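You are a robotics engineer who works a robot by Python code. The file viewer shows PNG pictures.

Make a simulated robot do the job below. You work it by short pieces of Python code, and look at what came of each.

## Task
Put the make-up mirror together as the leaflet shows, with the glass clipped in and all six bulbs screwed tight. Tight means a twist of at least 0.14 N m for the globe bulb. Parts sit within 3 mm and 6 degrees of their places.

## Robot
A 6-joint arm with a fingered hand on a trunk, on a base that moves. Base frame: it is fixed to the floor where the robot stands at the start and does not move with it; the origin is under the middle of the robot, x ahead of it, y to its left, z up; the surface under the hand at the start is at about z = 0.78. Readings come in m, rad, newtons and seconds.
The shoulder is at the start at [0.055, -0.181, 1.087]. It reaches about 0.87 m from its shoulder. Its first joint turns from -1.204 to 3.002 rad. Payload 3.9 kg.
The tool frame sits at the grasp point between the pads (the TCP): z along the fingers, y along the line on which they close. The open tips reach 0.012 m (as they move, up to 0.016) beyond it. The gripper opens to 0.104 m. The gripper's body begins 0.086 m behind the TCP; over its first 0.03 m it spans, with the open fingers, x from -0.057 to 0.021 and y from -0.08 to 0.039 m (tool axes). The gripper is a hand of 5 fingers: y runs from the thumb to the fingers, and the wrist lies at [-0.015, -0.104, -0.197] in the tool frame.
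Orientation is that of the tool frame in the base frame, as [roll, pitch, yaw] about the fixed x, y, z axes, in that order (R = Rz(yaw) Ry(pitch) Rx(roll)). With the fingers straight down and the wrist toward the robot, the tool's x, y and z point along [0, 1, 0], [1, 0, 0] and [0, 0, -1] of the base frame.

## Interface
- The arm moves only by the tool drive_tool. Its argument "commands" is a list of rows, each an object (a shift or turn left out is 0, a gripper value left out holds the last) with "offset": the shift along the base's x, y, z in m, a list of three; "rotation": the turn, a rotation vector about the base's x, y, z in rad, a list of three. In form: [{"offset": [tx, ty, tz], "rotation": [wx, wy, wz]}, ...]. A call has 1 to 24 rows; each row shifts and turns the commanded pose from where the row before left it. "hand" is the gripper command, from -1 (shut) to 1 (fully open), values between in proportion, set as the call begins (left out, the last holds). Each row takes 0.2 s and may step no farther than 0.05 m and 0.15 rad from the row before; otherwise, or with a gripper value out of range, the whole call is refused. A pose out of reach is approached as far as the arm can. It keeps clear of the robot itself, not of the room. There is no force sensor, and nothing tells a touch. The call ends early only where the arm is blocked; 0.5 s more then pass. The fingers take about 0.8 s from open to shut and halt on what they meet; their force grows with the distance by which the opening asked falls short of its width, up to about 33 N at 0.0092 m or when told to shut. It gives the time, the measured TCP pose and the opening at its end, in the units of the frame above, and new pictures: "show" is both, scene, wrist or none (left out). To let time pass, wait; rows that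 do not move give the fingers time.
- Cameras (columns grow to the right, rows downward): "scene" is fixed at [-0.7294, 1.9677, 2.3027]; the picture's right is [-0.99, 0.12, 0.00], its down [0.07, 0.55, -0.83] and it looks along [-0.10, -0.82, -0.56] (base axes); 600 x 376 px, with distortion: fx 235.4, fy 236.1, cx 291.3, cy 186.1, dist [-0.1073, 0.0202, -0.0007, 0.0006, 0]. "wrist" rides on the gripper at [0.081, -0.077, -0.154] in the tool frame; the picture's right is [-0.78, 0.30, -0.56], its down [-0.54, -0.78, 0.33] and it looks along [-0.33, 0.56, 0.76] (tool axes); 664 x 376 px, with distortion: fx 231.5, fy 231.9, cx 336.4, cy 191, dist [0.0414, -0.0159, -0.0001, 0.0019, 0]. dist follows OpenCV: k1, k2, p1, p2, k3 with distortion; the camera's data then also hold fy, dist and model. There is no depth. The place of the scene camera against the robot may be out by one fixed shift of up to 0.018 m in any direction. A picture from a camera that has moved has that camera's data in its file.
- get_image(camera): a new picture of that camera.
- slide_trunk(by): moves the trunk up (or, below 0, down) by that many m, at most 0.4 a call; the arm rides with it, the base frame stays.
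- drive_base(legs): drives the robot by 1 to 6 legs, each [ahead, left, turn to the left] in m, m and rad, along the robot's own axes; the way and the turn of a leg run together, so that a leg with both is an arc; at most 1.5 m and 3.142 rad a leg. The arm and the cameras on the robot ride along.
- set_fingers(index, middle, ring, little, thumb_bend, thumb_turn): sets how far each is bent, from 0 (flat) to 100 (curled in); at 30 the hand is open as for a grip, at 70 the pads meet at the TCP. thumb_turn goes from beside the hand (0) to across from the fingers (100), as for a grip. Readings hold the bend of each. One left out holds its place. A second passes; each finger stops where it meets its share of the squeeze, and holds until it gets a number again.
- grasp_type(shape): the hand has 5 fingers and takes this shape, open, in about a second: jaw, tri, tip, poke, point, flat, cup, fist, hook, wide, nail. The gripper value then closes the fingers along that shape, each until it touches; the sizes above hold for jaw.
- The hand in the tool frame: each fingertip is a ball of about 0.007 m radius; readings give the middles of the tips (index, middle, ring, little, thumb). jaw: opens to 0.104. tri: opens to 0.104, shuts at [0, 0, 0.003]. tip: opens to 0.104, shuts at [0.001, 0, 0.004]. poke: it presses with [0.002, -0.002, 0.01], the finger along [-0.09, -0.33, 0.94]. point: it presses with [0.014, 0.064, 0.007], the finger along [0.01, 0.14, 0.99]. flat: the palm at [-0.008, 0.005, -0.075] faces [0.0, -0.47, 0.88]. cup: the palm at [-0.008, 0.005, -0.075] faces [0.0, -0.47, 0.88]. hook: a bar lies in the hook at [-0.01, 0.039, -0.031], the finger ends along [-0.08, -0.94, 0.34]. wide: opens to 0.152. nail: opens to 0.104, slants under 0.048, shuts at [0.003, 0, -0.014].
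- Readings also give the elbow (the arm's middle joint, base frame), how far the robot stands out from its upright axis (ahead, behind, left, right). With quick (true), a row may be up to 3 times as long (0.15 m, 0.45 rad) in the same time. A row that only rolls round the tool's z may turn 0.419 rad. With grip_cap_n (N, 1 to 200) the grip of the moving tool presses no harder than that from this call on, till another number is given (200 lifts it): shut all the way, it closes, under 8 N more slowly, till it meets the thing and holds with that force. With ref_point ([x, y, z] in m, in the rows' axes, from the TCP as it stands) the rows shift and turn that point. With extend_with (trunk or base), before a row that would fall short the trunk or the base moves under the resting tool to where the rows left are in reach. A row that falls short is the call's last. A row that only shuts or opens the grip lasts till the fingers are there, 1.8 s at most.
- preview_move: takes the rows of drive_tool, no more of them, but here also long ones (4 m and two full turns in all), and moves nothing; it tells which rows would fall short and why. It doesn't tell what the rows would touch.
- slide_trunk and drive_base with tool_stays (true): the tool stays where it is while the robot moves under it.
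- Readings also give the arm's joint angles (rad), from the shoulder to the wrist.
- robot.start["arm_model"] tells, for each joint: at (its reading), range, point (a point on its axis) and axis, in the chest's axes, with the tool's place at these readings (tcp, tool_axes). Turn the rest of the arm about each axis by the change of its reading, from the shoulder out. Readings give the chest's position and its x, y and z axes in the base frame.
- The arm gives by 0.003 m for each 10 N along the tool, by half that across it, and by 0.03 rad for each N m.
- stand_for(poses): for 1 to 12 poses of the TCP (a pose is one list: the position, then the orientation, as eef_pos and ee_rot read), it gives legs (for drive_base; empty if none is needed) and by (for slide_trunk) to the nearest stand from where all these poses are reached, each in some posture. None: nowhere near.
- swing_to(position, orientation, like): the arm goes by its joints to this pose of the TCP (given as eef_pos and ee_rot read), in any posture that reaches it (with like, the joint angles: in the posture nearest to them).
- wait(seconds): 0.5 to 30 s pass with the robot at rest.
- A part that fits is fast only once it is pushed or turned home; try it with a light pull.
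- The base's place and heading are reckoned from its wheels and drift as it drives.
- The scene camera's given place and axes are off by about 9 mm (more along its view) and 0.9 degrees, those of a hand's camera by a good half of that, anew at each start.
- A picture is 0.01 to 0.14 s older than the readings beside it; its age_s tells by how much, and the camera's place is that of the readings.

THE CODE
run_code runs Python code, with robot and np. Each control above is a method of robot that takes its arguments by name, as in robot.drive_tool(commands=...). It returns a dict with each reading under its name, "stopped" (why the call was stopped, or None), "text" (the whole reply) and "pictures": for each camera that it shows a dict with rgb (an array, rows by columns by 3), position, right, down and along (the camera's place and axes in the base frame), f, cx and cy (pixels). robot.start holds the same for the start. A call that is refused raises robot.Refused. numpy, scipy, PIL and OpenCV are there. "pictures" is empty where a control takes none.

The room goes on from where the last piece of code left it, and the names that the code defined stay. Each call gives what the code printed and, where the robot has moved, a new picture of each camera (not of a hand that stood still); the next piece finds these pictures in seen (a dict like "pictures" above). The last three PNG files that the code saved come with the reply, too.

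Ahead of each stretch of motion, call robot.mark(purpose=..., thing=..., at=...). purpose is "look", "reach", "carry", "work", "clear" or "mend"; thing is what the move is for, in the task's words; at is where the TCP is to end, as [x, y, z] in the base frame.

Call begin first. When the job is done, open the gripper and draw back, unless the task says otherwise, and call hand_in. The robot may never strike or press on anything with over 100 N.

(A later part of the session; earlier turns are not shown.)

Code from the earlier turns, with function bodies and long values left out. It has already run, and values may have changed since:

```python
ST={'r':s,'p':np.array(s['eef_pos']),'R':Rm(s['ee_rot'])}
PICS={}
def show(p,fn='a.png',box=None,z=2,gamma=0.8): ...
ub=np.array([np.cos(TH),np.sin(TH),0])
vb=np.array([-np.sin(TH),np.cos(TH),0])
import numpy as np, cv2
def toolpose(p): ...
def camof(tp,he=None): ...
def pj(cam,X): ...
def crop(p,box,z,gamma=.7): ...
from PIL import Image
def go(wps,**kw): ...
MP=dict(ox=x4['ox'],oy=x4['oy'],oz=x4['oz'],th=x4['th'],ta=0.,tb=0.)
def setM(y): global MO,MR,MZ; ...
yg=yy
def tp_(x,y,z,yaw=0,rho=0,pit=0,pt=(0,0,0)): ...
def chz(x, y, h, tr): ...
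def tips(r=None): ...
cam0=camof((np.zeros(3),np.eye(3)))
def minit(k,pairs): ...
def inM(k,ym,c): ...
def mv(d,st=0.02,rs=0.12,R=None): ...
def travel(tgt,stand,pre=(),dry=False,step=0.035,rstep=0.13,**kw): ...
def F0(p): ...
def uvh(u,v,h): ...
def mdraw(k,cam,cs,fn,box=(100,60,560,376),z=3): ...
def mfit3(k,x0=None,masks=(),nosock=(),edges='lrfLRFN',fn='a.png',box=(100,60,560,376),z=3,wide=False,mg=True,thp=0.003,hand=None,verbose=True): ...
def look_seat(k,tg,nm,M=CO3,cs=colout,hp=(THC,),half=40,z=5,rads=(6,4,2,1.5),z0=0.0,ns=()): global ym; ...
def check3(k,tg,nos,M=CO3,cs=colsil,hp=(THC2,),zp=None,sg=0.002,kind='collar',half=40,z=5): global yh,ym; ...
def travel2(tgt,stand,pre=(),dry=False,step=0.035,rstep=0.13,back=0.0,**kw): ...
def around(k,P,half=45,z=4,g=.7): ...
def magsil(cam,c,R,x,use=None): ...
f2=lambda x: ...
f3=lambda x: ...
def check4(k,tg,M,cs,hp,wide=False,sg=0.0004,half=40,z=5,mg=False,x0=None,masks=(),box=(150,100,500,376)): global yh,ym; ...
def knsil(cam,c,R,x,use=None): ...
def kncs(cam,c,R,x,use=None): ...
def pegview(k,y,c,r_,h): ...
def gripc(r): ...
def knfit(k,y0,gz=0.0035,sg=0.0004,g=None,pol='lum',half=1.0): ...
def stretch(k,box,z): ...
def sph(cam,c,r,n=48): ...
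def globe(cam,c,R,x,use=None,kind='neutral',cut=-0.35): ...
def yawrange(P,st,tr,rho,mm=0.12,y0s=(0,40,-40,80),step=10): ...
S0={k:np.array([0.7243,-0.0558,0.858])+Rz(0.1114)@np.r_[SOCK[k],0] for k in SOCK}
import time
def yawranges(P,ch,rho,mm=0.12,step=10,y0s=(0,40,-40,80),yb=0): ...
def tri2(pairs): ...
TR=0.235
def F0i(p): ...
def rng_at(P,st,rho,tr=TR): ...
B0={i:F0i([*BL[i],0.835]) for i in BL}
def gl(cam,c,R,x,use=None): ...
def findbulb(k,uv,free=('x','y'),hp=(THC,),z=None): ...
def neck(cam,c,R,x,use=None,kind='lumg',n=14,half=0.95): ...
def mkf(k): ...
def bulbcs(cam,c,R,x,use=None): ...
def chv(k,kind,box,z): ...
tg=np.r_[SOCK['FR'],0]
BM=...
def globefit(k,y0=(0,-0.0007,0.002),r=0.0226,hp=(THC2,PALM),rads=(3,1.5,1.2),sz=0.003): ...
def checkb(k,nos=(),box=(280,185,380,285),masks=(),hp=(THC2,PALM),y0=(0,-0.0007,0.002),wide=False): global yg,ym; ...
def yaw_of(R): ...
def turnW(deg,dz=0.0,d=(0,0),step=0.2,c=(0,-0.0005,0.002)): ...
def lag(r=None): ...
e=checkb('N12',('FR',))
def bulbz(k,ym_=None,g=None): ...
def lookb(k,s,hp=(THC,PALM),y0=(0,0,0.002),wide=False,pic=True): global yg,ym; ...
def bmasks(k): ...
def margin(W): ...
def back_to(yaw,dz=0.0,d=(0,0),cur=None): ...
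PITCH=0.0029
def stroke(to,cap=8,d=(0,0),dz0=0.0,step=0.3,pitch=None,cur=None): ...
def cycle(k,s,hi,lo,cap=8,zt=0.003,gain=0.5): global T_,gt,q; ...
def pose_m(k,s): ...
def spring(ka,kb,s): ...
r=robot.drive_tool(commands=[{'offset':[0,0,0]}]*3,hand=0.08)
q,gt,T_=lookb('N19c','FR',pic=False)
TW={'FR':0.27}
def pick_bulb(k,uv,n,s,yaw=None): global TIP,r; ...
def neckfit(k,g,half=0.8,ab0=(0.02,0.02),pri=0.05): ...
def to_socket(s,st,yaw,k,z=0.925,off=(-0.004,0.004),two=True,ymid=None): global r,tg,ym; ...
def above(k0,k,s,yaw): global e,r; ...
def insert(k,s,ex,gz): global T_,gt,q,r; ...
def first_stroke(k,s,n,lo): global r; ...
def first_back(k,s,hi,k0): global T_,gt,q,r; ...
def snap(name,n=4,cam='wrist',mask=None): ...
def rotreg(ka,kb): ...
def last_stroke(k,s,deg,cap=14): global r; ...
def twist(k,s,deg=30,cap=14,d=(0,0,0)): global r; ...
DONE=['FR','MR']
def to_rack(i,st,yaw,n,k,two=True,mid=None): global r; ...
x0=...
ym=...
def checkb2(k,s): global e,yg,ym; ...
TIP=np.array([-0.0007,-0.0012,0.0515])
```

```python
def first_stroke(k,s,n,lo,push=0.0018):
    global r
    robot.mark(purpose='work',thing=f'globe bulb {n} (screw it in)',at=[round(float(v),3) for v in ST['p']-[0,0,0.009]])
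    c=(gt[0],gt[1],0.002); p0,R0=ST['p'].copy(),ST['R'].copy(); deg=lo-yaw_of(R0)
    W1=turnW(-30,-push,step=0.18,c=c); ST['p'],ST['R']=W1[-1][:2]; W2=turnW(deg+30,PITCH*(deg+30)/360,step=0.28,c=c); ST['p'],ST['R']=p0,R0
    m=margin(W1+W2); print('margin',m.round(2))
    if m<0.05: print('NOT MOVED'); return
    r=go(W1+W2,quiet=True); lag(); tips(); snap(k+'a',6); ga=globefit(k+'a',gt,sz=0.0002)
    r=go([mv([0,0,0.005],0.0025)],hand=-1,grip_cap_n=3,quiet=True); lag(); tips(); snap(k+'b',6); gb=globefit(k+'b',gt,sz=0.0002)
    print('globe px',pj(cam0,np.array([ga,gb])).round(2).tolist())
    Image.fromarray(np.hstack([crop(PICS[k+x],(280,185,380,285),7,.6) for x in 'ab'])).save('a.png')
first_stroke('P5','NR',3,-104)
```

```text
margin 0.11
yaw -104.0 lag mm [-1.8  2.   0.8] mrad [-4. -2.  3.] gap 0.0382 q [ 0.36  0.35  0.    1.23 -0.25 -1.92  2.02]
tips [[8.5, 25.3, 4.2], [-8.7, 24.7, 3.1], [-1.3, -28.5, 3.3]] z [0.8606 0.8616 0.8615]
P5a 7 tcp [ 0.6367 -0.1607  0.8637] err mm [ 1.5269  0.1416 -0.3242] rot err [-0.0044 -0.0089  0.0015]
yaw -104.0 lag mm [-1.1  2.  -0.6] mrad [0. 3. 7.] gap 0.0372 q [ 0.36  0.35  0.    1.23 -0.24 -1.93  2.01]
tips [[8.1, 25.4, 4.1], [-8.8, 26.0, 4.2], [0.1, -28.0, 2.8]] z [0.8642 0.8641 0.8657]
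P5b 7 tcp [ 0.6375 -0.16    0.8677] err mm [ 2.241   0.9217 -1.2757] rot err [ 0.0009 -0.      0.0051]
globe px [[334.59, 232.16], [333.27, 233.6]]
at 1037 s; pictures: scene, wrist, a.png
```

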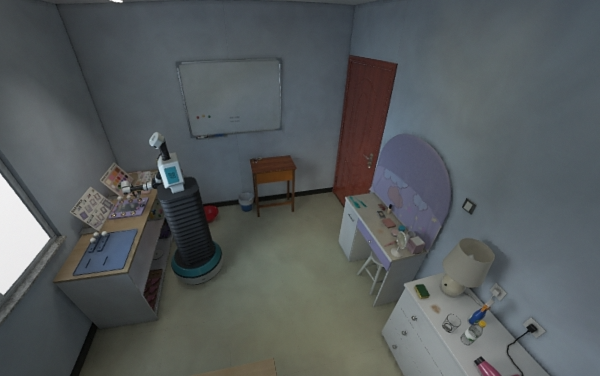

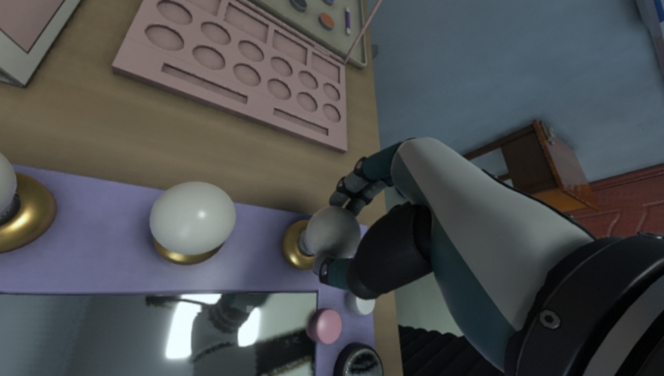

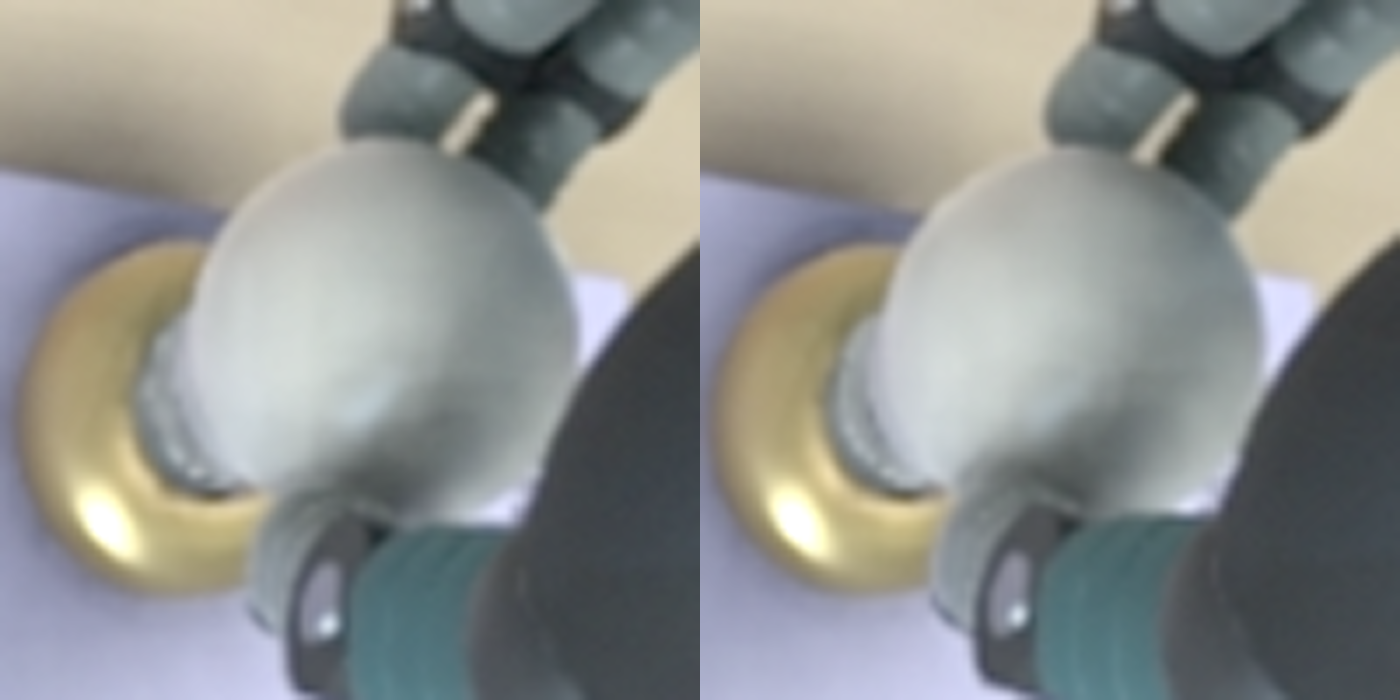

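```python
ok=first_back('P6','NR',122,'P4')
if ok and abs(q[2]-0.0575)<0.002: ok=cycle('P7','NR',122,-105) and cycle('P8','NR',122,-105) and cycle('P9','NR',122,-105)
```

```text
shift [ 0.2  0.2 -5. ] margin 0.09
P6 9 tcp [ 0.6313 -0.1608  0.8634] err mm [-3.058  -1.6121 -0.6603] rot err [-0.0031 -0.0009  0.0032]
n 75 med 0.181 ox=712.94(0.12) oy=-34.56(0.12) oz=801.43(0.15) th=141.45(1.01) ta=-3.24(1.84) tb=1.86(1.21)
P6 globe height 57.06 miss [-0.79  0.3 ] in hand [ 0.7 -0.3  4.3] (53, 0.15) tcp [-0.3  0.9 61.4]
yaw -105.0 lag mm [-4.   2.   1.1] mrad [ 6. -3.  4.] gap 0.0373 q [ 0.36  0.35  0.    1.22 -0.23 -1.92  2.04]
tips [[9.5, 24.7, 4.2], [-8.1, 24.9, 3.9], [-0.2, -28.0, 2.9]] z [0.8581 0.8584 0.86  ]
P7e 5 tcp [ 0.6346 -0.1596  0.8619] err mm [-0.1306  0.9074  0.4132] rot err [ 0.0065 -0.0069  0.0033]
   in hand at end [-0.2 -0.6  5.3] [ 0.6 -0.9  3.7] 27.1
margin 0.11
P7 9 tcp [ 0.6337 -0.1596  0.8609] err mm [-0.8368  0.0454 -0.6597] rot err [-0.0013 -0.0023  0.0067]
n 74 med 0.15 ox=714.33(0.10) oy=-34.09(0.12) oz=801.54(0.14) th=143.92(1.04) ta=-3.91(1.87) tb=1.14(1.22)
P7 globe height 55.24 miss [-0.77  0.29] in hand [ 1.8 -0.7  3.5] (59, 0.18) tcp [ 0.6  1.7 58.7]
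yaw -105.0 lag mm [-2.7  2.4  0.5] mrad [8. 4. 8.] gap 0.0376 q [ 0.36  0.35  0.    1.21 -0.23 -1.92  2.03]
tips [[9.1, 25.7, 3.4], [-8.8, 24.2, 3.4], [-1.5, -27.8, 3.1]] z [0.8562 0.8564 0.8572]
P8e 5 tcp [ 0.6359 -0.1597  0.8595] err mm [1.3582 1.7113 0.0173] rot err [0.0063 0.0005 0.0047]
   in hand at end [-0.3 -0.9  5.4] [ 1.2 -0.8  3.3] 27.3
margin 0.12
P8 9 tcp [ 0.6308 -0.1602  0.8599] err mm [-3.5846  0.2902  0.4245] rot err [0.0015 0.0016 0.0078]
n 73 med 0.16 ox=713.07(0.10) oy=-34.08(0.12) oz=801.95(0.14) th=142.85(0.91) ta=-4.38(1.80) tb=3.14(1.16)
P8 globe height 53.08 miss [-0.96  0.37] in hand [ 0.2 -0.8  4. ] (50, 0.18) tcp [-1.1  1.2 57.1]
yaw -105.0 lag mm [-3.1  2.9  1.4] mrad [-1. -3.  2.] gap 0.0368 q [ 0.36  0.35  0.    1.2  -0.24 -1.91  2.05]
tips [[9.0, 24.4, 4.2], [-9.7, 23.2, 3.4], [-2.5, -28.6, 3.1]] z [0.8542 0.855  0.8555]
P9e 5 tcp [ 0.6343 -0.1609  0.8577] err mm [-0.8391  1.0699  0.5702] rot err [-0.0015 -0.0079 -0.0002]
   in hand at end [-0.4 -1.4  4.8] [ 0.5 -1.7  3.6] 27.2
margin 0.13
P9 9 tcp [ 0.6323 -0.1608  0.8587] err mm [-2.7866  0.1815  1.5781] rot err [-0.0003 -0.0025  0.0067]
n 71 med 0.12 ox=713.99(0.10) oy=-34.68(0.11) oz=803.46(0.14) th=140.17(1.03) ta=-2.53(1.86) tb=0.33(1.23)
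P9 globe height 51.58 miss [-0.82  0.31] in hand [ 0.9 -0.3  3.3] (53, 0.17) tcp [-0.1  0.9 54.9]
at 1067 s; pictures: scene, wrist, a.png
```

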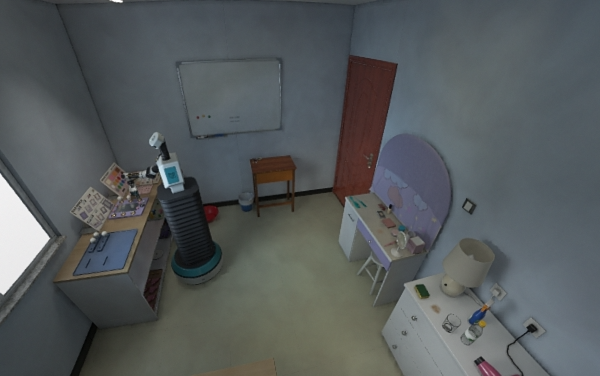

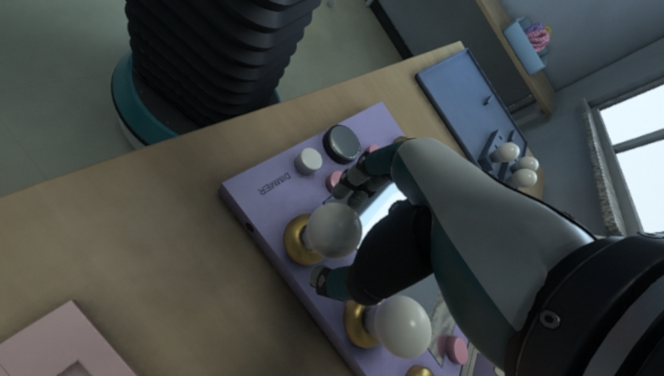

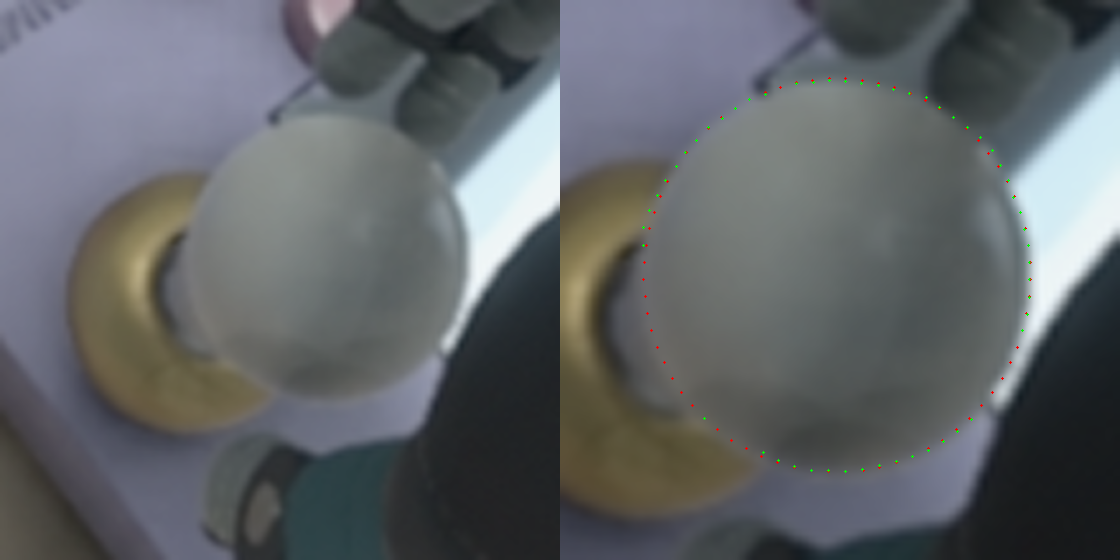

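```python
def last_stroke(k,s,deg,cap=16):
    global r
    d=-0.5*T_[:2]; dz0=0.5*np.clip(q[2]+0.003-T_[2],-0.004,0.004); p0,R0=ST['p'].copy(),ST['R'].copy(); pre=[mv([d[0]/2,d[1]/2,dz0/2]),mv([d[0],d[1],dz0]),mv([d[0],d[1],dz0])]
    ST['p']=pre[-1][0]; W1=turnW(-(deg-48),-PITCH*(deg-48)/360,step=0.28); ST['p'],ST['R']=W1[-1][:2]; W2=turnW(-48,0,step=0.12); ST['p'],ST['R']=p0,R0
    m=margin(pre+W1+W2); print('margin',m.round(2),len(pre+W1+W2))
    if m<0.05: print('NOT MOVED'); return
    r=go(pre+W1+W2,hand=-1,grip_cap_n=cap,quiet=True); lag(); tips(); snap(k+'b',10)
    r=robot.drive_tool(commands=[{'offset':[0,0,0]}]*3,hand=0.1); ST['r']=r; lag(); snap(k+'c',10); t1=spring(k+'b',k+'c',s); t2=rotreg(k+'b',k+'c')
    Image.fromarray(np.hstack([crop(PICS[k+x],(280,165,390,295),5,.6) for x in 'bc'])).save('a.png'); return t1,t2
tw=last_stroke('P10','NR',228)
```

```text
margin 0.13 22
yaw -106.0 lag mm [-5.8  2.7  2. ] mrad [-2.  7. 23.] gap 0.0325 q [ 0.36  0.35  0.    1.19 -0.24 -1.91  2.04]
tips [[9.8, 23.7, 4.5], [-9.0, 21.3, 3.2], [-7.2, -26.0, 1.5]] z [0.8529 0.8543 0.8561]
P10b 11 tcp [ 0.6323 -0.16    0.857 ] err mm [-2.9515  2.331   1.5422] rot err [-0.0011  0.0045  0.0198]
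yaw -106.0 lag mm [-2.1  3.8  1. ] mrad [-1.  3. 12.] gap 0.0565 q [ 0.37  0.35  0.    1.18 -0.24 -1.91  2.05]
P10c 11 tcp [ 0.6357 -0.1606  0.8555] err mm [ 0.4157  1.7617 -0.0565] rot err [0.0009 0.0004 0.0093]
camera: shift mm [ 4.8  1.5 -0.2] turn mrad [ -1.5  -4.7 -23. ] -> twist N m 0.77 | readings [  1.2  -3.4 -11. ]
flow: n 184 shift [3.2 0.4 1.4] turn mrad [  4.4  -2.  -10.7] -> twist N m 0.36 res 0.26
at 1075 s; pictures: scene, wrist, a.png
```

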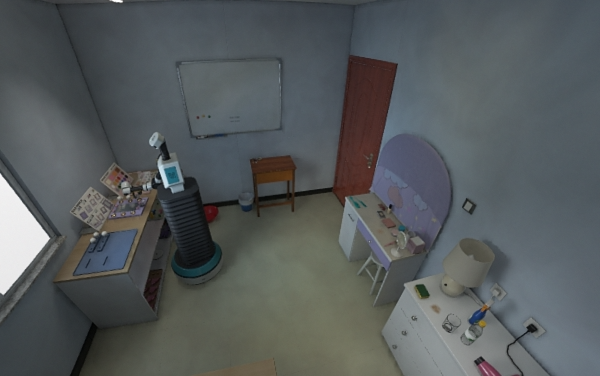

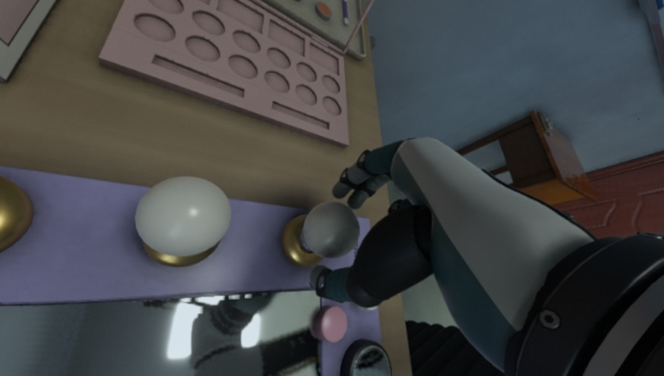

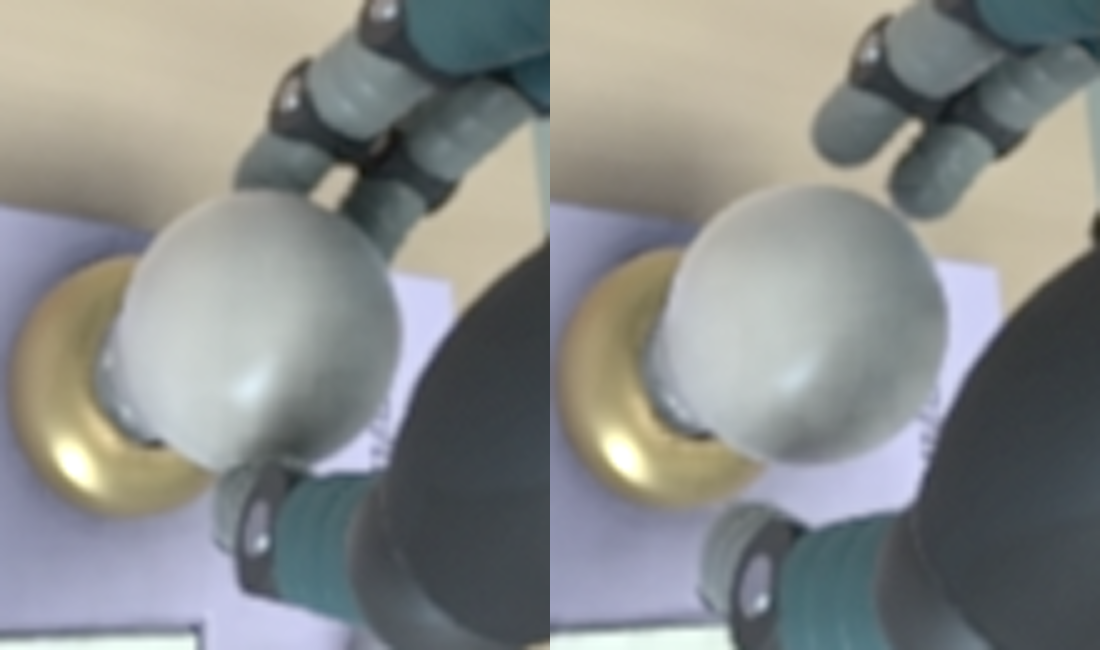

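```python
TW['NR']=0.35; DONE=['FR','MR','NR']
y_=mfit3('P10c',masks=[BM]+bmasks('P10c'),wide=True,mg=False,nosock=tuple(DONE),box=(0,0,664,376),z=2); print(MP)
y2=mfit3('P9e',masks=[BM]+bmasks('P9e'),wide=True,mg=False,nosock=tuple(DONE),box=(0,0,664,376),z=2,fn='b.png')
```

```text
n 50 med 0.147 ox=719.16(0.25) oy=-32.29(0.06) oz=800.11(0.54) th=147.81(0.67) ta=2.96(3.70) tb=12.51(2.52)
{'ox': np.float64(0.7139895082149129), 'oy': np.float64(-0.03468406942910886), 'oz': np.float64(0.803461706017863), 'th': np.float64(0.14016575024438863), 'ta': 0, 'tb': 0}
n 49 med 0.138 ox=716.49(0.27) oy=-31.86(0.06) oz=800.86(0.52) th=136.41(0.58) ta=2.30(3.64) tb=12.14(2.42)
at 1075 s; pictures: a.png, b.png
```

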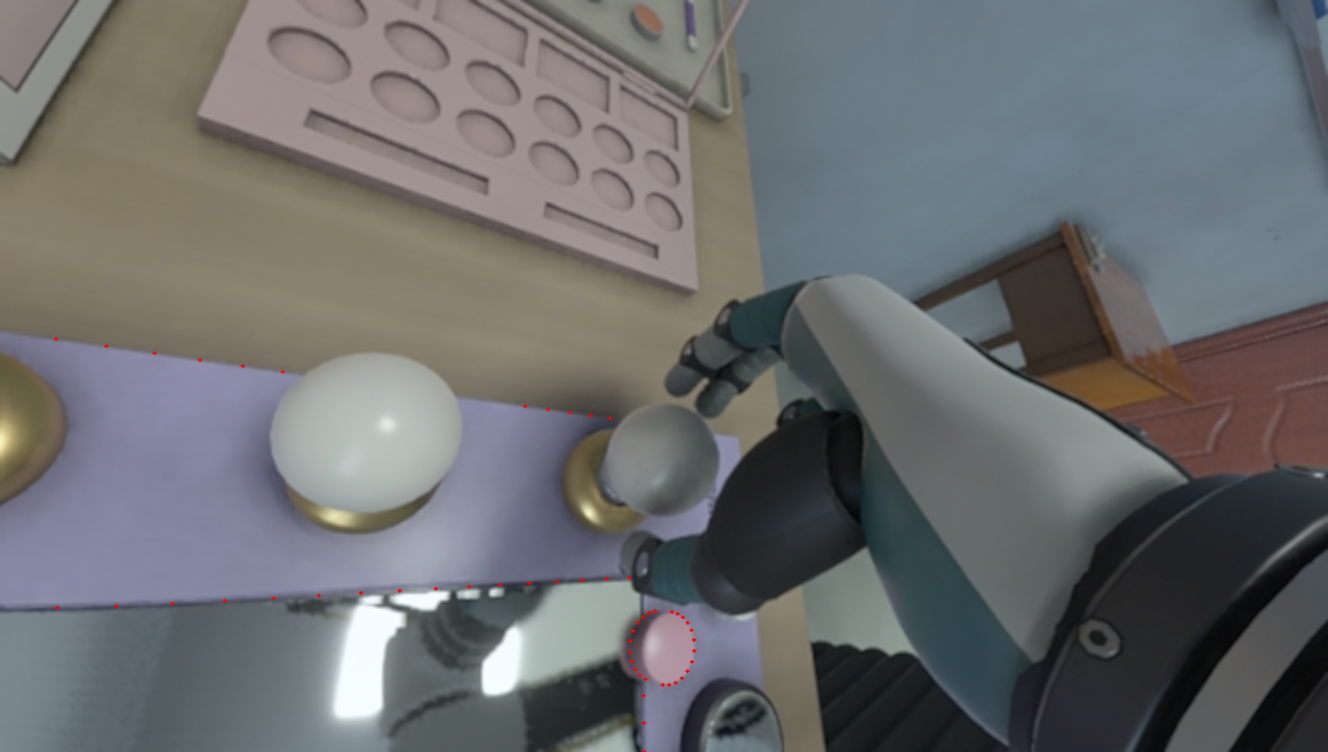

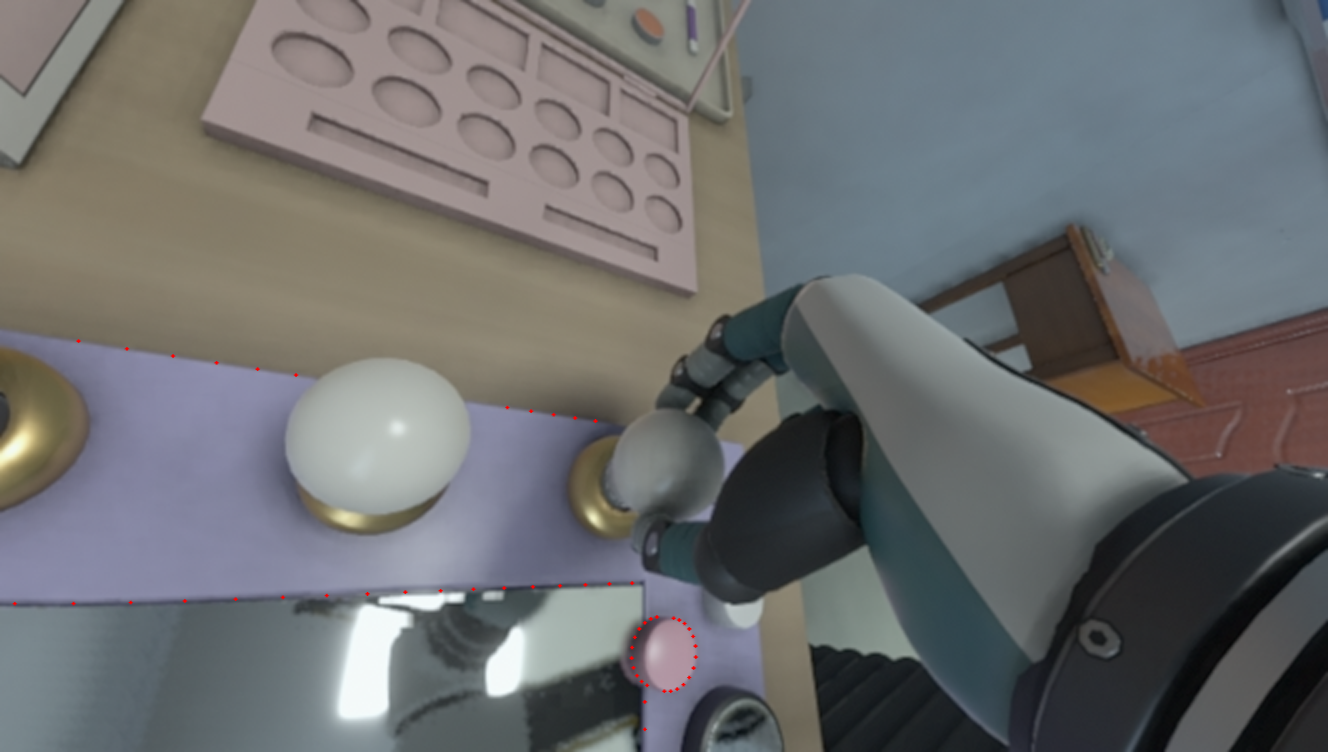

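```python
def both(s,i,us,vs,hs):
    out=[]
    for u in us:
        for v in vs:
            for h in hs:
                b=u*ub+v*vb; lo,hi=yawranges([S0[s],S0[s]+[0,0,0.07],B0[i],B0[i]+[0,0,0.09]],chz(b[0],b[1],h,TR),0,yb=np.degrees(h)-20,step=6)
                pk=(max(lo[2],lo[3]),min(hi[2],hi[3]))
                if pk[1]-pk[0]>=18: out.append((int(hi[0]-lo[0]),(u,v,h),(int(lo[0]),int(hi[0])),int(hi[1]),(int(pk[0]),int(pk[1]))))
    for o in sorted(out,reverse=True)[:6]: print(s,i,o)
t0=time.time()
both('FL',4,(0.136,),(0.04,0.08,0.12,0.16),(0.85,0.95,1.05,1.15))
both('ML',5,(0.135,),(0.08,0.14,0.2,0.26),(0.5,0.65,0.8,0.95))
both('NL',2,(0.09,0.135),(0.15,0.22,0.3,0.36),(0.35,0.5,0.65))
print(time.time()-t0)
```

```text
FL 4 (132, (0.136, 0.16, 0.95), (-107, 24), 120, (10, 58))
FL 4 (132, (0.136, 0.12, 1.05), (-113, 18), 138, (16, 58))
FL 4 (42, (0.136, 0.08, 1.15), (79, 121), 149, (27, 51))
FL 4 (36, (0.136, 0.16, 1.05), (68, 104), 132, (-7, 70))
FL 4 (30, (0.136, 0.12, 1.15), (85, 115), 149, (-2, 69))
FL 4 (24, (0.136, 0.16, 1.15), (85, 109), 137, (-20, 81))
ML 5 (222, (0.135, 0.26, 0.65), (-94, 127), -10, (-6, 53))
ML 5 (222, (0.135, 0.14, 0.8), (-74, 147), 141, (19, 43))
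ML 5 (96, (0.135, 0.2, 0.8), (-74, 21), 141, (-10, 61))
ML 5 (96, (0.135, 0.08, 0.95), (-59, 36), 156, (22, 52))
ML 5 (78, (0.135, 0.26, 0.8), (69, 147), 141, (-28, 67))
ML 5 (72, (0.135, 0.14, 0.95), (90, 162), 114, (-7, 70))
NL 2 (234, (0.09, 0.36, 0.35), (-135, 98), 102, (-1, 40))
NL 2 (216, (0.135, 0.36, 0.35), (-99, 116), 110, (8, 70))
NL 2 (216, (0.135, 0.3, 0.35), (-95, 120), 116, (40, 70))
NL 2 (216, (0.135, 0.15, 0.65), (-70, 145), 17, (31, 87))
NL 2 (216, (0.09, 0.3, 0.5), (-91, 124), 118, (-23, 60))
NL 2 (216, (0.09, 0.22, 0.5), (-87, 128), 124, (30, 48))
15.454040288925171
at 1075 s; pictures: none, as the robot has not moved
```

```python
MP['ox']+=0.002; setM(MP)
for st in [(0.133,0.22,1.0),(0.133,0.26,1.0),(0.133,0.28,0.9)]: print('b4',st,rng_at(B0[4],st,0),rng_at(B0[4]+[0,0,0.09],st,0))
for st in [(0.136,0.03,1.03),(0.136,0.0,1.08),(0.136,0.05,1.0),(0.136,-0.02,1.12)]: print('FL',st,rng_at(S0['FL'],st,0),rng_at(S0['FL']+[0,0,0.07],st,0))
c=F0(B0[4]); travel2(tp_(c[0],c[1],0.905,35,-0.3),uvh(0.133,0.26,1.0),pre=[(ST['p']+[0,0,0.048],ST['R'],0.024)],dry=True)
```

```text
b4 (0.133, 0.22, 1.0) (-22, 77) (-47, 97)
b4 (0.133, 0.26, 1.0) (-32, 82) (-57, 102)
b4 (0.133, 0.28, 0.9) (-28, 76) (-53, 96)
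FL (0.136, 0.03, 1.03) (-100, 119) (-55, 19)
FL (0.136, 0.0, 1.08) (-98, 126) (-53, 21)
FL (0.136, 0.05, 1.0) (-102, 117) (-57, 22)
FL (0.136, -0.02, 1.12) (-100, 129) (-50, 19)
arm to [ 0.758 -0.124  0.905] yaw 1.0 margin -0.03 hand path x [0.76 0.78 0.79 0.8  0.81 0.81 0.81 0.81 0.8  0.79] base u max 0.133
NOT MOVED
at 1075 s; pictures: none, as the robot has not moved
```

```python
def to_rack(i,st,yaw,n,k,two=True,mid=None,unwind=50,dry=False):
    global r
    c=F0(B0[i]); t=tp_(c[0]-0.003,c[1]-0.002,0.905,yaw,-0.3); W0=turnW(unwind,0.05,step=0.22)
    if margin(W0)<0.04: print('margin',margin(W0)); return
    if dry: return travel2(t,uvh(*st),pre=[w[:2] for w in W0],dry=True)
    robot.mark(purpose='clear',thing=f'globe bulb {n-1}',at=[round(float(v),3) for v in ST['p']+[0,0,0.05]])
    r=go(W0,quiet=True,hand=0.13,grip_cap_n=30)
    robot.mark(purpose='reach',thing=f'globe bulb {n}',at=[round(float(c[0]),3),round(float(c[1]),3),0.836])
    r=(travel2 if two else travel)(t,uvh(*st),rstep=0.145)
    if r: p=snap(k,8); show(p,'a.png'); print('expect at',pj(camof(toolpose(p)),c[None]))
to_rack(4,(0.133,0.26,1.0),35,4,'Q1')
```

```text
Traceback (most recent call last):
  File "code629", line 11, in <module>
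    to_rack(4,(0.133,0.26,1.0),35,4,'Q1')
    ~~~~~~~^^^^^^^^^^^^^^^^^^^^^^^^^^^^^^
  File "code629", line 7, in to_rack
    r=go(W0,quiet=True,hand=0.13,grip_cap_n=30)
  File "code277", line 3, in go
    r=_go(wps,**kw); t=r['text']; a=t.split('time:')[0].strip(); b=t.split('chest axes')[-1].split('\n',1)
  File "code165", line 6, in go
    r=robot.drive_tool(commands=rows[i:i+24],**kw); ST['r']=r
Refused: row 1 steps farther than a row can; nothing moved
at 1075 s; pictures: scene, wrist
```

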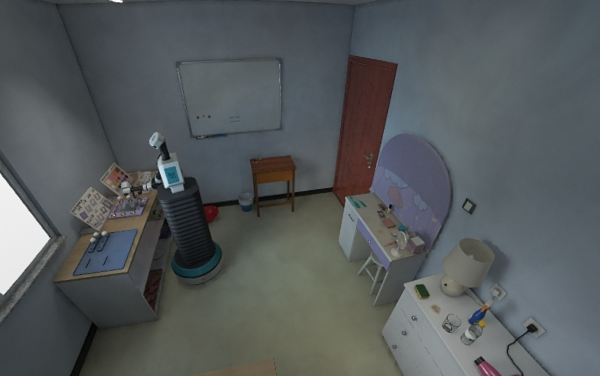

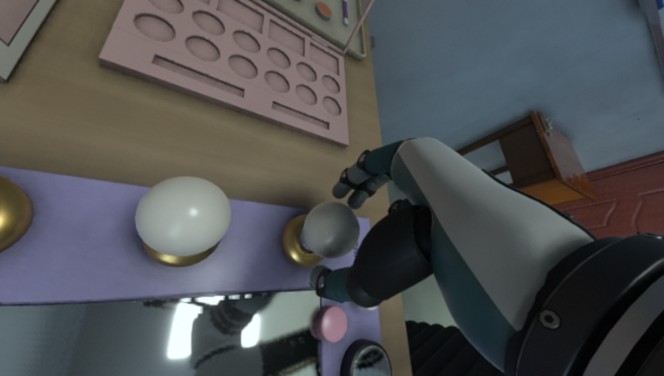

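```python
def to_rack(i,st,yaw,n,k,two=True,unwind=45):
    global r
    c=F0(B0[i]); t=tp_(c[0]-0.003,c[1]-0.002,0.905,yaw,-0.3); W0=turnW(unwind,0.05,step=0.145)
    if margin(W0)<0.04: print('margin',margin(W0)); return
    robot.mark(purpose='clear',thing=f'globe bulb {n-1}',at=[round(float(v),3) for v in ST['p']+[0,0,0.05]])
    r=go(W0,quiet=True,hand=0.13,grip_cap_n=30)
    robot.mark(purpose='reach',thing=f'globe bulb {n}',at=[round(float(c[0]),3),round(float(c[1]),3),0.836])
    r=(travel2 if two else travel)(t,uvh(*st),rstep=0.145)
    if r: p=snap(k,8); show(p,'a.png'); print('expect at',pj(camof(toolpose(p)),c[None]))
to_rack(4,(0.133,0.26,1.0),35,4,'Q1')
```

```text
arm to [ 0.755 -0.124  0.905] yaw 1.0 margin 0.32 hand path x [0.75 0.77 0.79 0.8  0.8  0.8  0.81 0.81 0.8  0.79] base u max 0.133
t 1081.2 pos [0.7896, 0.4491, 0.9078] rot [-3.13, 0.001, 2.181] gap 0.0576 q [0.305, 0.583, 0.0, 1.388, 0.353, -1.114, 0.34] stopped None
[0.0893, 0.2698, 1.022] 
Q1 9 tcp [0.7889 0.4494 0.9073] err mm [-0.7166  0.3426 -0.5268] rot err [ 0.0037  0.0009 -0.002 ]
expect at [[297.0564 233.2708]]
at 1081 s; pictures: scene, wrist, a.png
```

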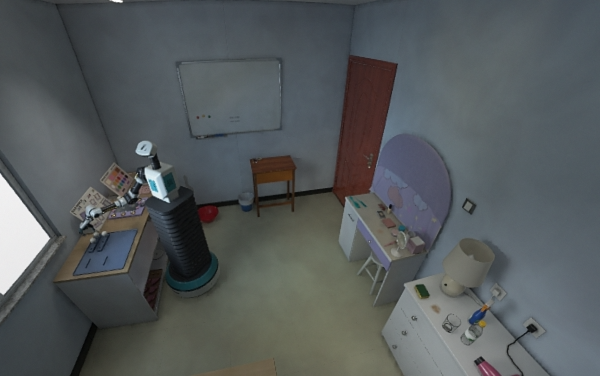

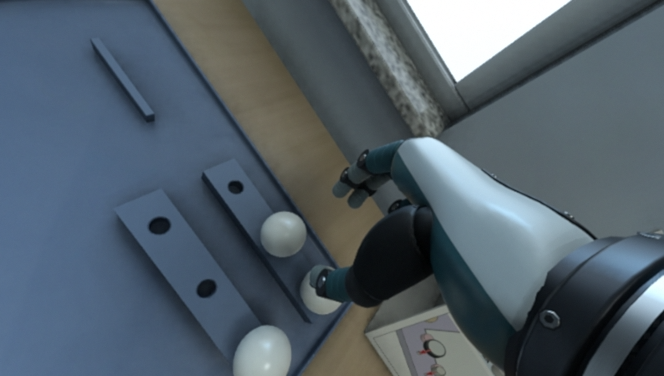

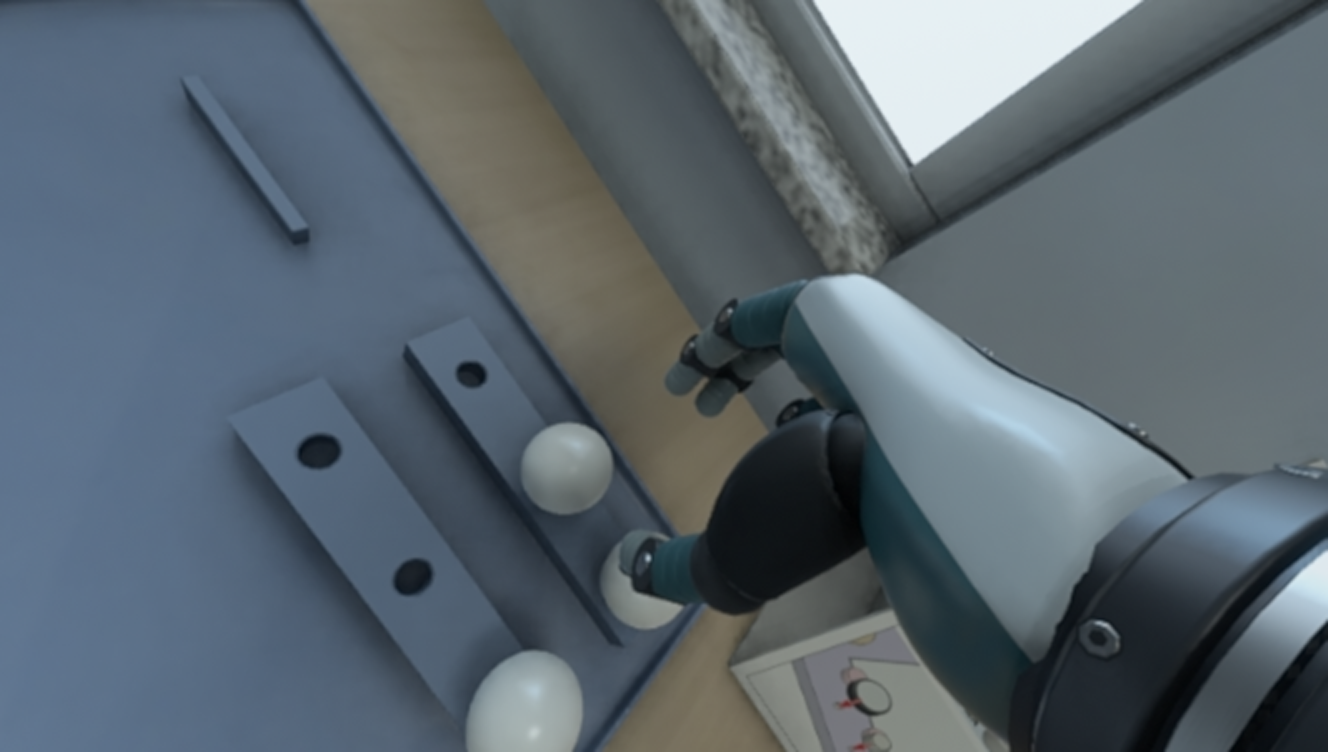

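```python
c=findbulb('Q1',(283,234)); off=c-F0(B0[4]); print('offset',off); MP['ox']+=0.7*off[0]; MP['oy']+=0.7*off[1]; setM(MP)
ok=pick_bulb('Q1',(283,234),4,'FL',yaw=35)
if ok: g=globefit('Q1l',sz=0.002); print(g*1000,gripc(ST['r']),neckfit('Q1l',g),neckfit('Q1g',globefit('Q1g',sz=0.002)))
```

```text
n 48 med 0.247 x=0.54(0.09) y=0.01(0.09)
offset [-0.0129  0.0063 -0.0015]
n 48 med 0.247 x=0.54(0.09) y=0.01(0.09)
[0.7785 0.4649 0.8335]
Q1d 9 tcp [0.7803 0.4634 0.8362] err mm [ 0.3534 -1.6512 -0.8216] rot err [ 0.006   0.0012 -0.0025]
n 30 med 0.13 x=2.56(0.21) y=-1.84(0.18) z=-0.09(0.53)
tips [[9.3, 27.1, 3.4], [-8.2, 25.7, 4.4], [0.0, -28.0, 2.4]] z [0.836  0.8349 0.8369]
Q1g 7 tcp [0.777  0.467  0.8388] err mm [-0.7414  0.3065 -0.0362] rot err [ 0.0098 -0.0005 -0.0025]
tips [[8.6, 25.9, 4.2], [-8.2, 25.7, 4.4], [0.4, -27.6, 3.1]] z [0.884  0.8837 0.885 ]
Q1l 11 tcp [0.7762 0.4671 0.8886] err mm [-1.5415  0.4301 -0.1966] rot err [ 0.0078  0.0014 -0.0032]
n 26 med 0.122 x=-1.10(0.30) y=-0.80(0.42) z=3.29(0.71) a=67.41(13.46) b=-23.56(9.43)
lifted [-0.9 -1.6  2.7] (27, 0.07)
[-0.7129 -1.9101  2.2134] (array([ 0.0004, -0.0002,  0.0039]), np.float64(0.027361775275714973)) (array([-0.0028,  0.0178]), 23) (array([ 0.0207, -0.0549]), 17)
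at 1085 s; pictures: scene, wrist, a.png
```

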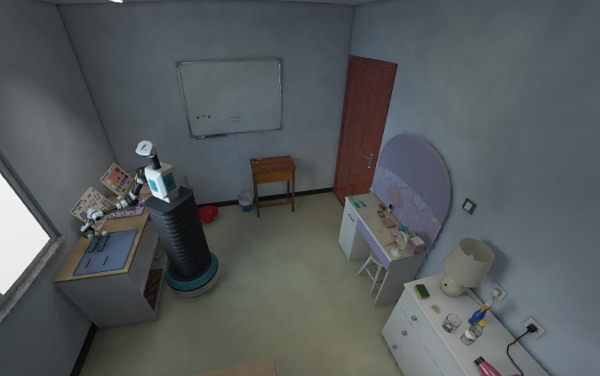

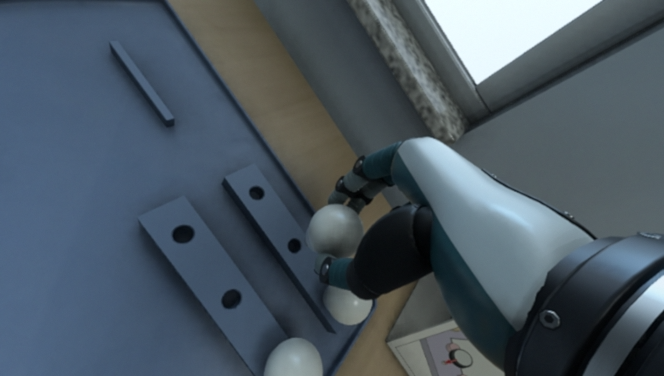

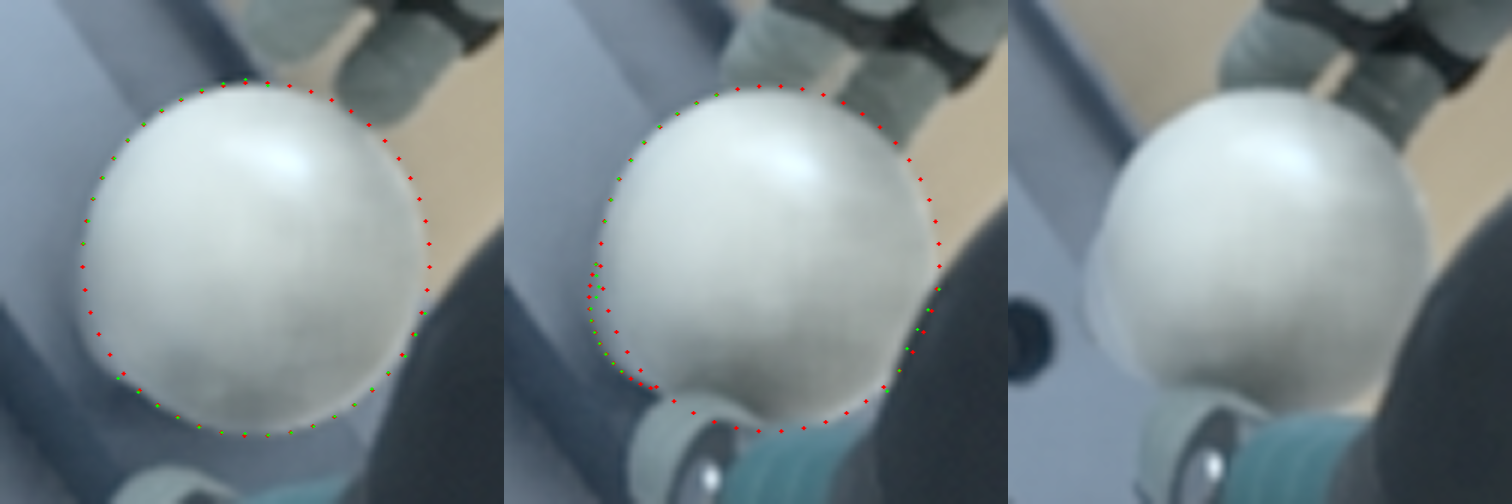

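```python
TIP=np.array([-0.001,-0.001,0.0505])
to_socket('FL',(0.134,0.0,1.08),115,'Q2',two=False,off=(-0.008,0.004))
```

```text
arm to [0.759 0.289 0.925] yaw -250.0 margin 0.45 hand path x [0.76 0.76 0.76 0.77 0.77 0.77 0.77 0.78 0.78] base u max 0.117
t 1091.2 pos [0.7802, 0.1007, 0.9244] rot [3.136, -0.002, -2.705] gap 0.0372 q [0.054, 1.152, 0.0, 1.241, 1.782, -1.285, -1.319] stopped None
[0.1183, 0.03, 1.112] 
tips [[8.6, 25.9, 4.2], [-8.2, 25.7, 4.4], [1.1, -26.5, 3.2]] z [0.9204 0.9201 0.9211]
Q2 11 tcp [0.779  0.0995 0.9234] err mm [-1.219  -1.2059 -1.0285] rot err [-0.0023  0.0031 -0.0017]
n 177 med 0.15 ox=715.66(0.09) oy=-31.91(0.04) oz=800.70(0.16) th=153.26(0.45) ta=5.53(1.58) tb=-4.64(1.38)
[-0.4 -2.3  2. ] [-14.5421   5.48    71.138 ]
at 1091 s; pictures: scene, wrist, a.png
```

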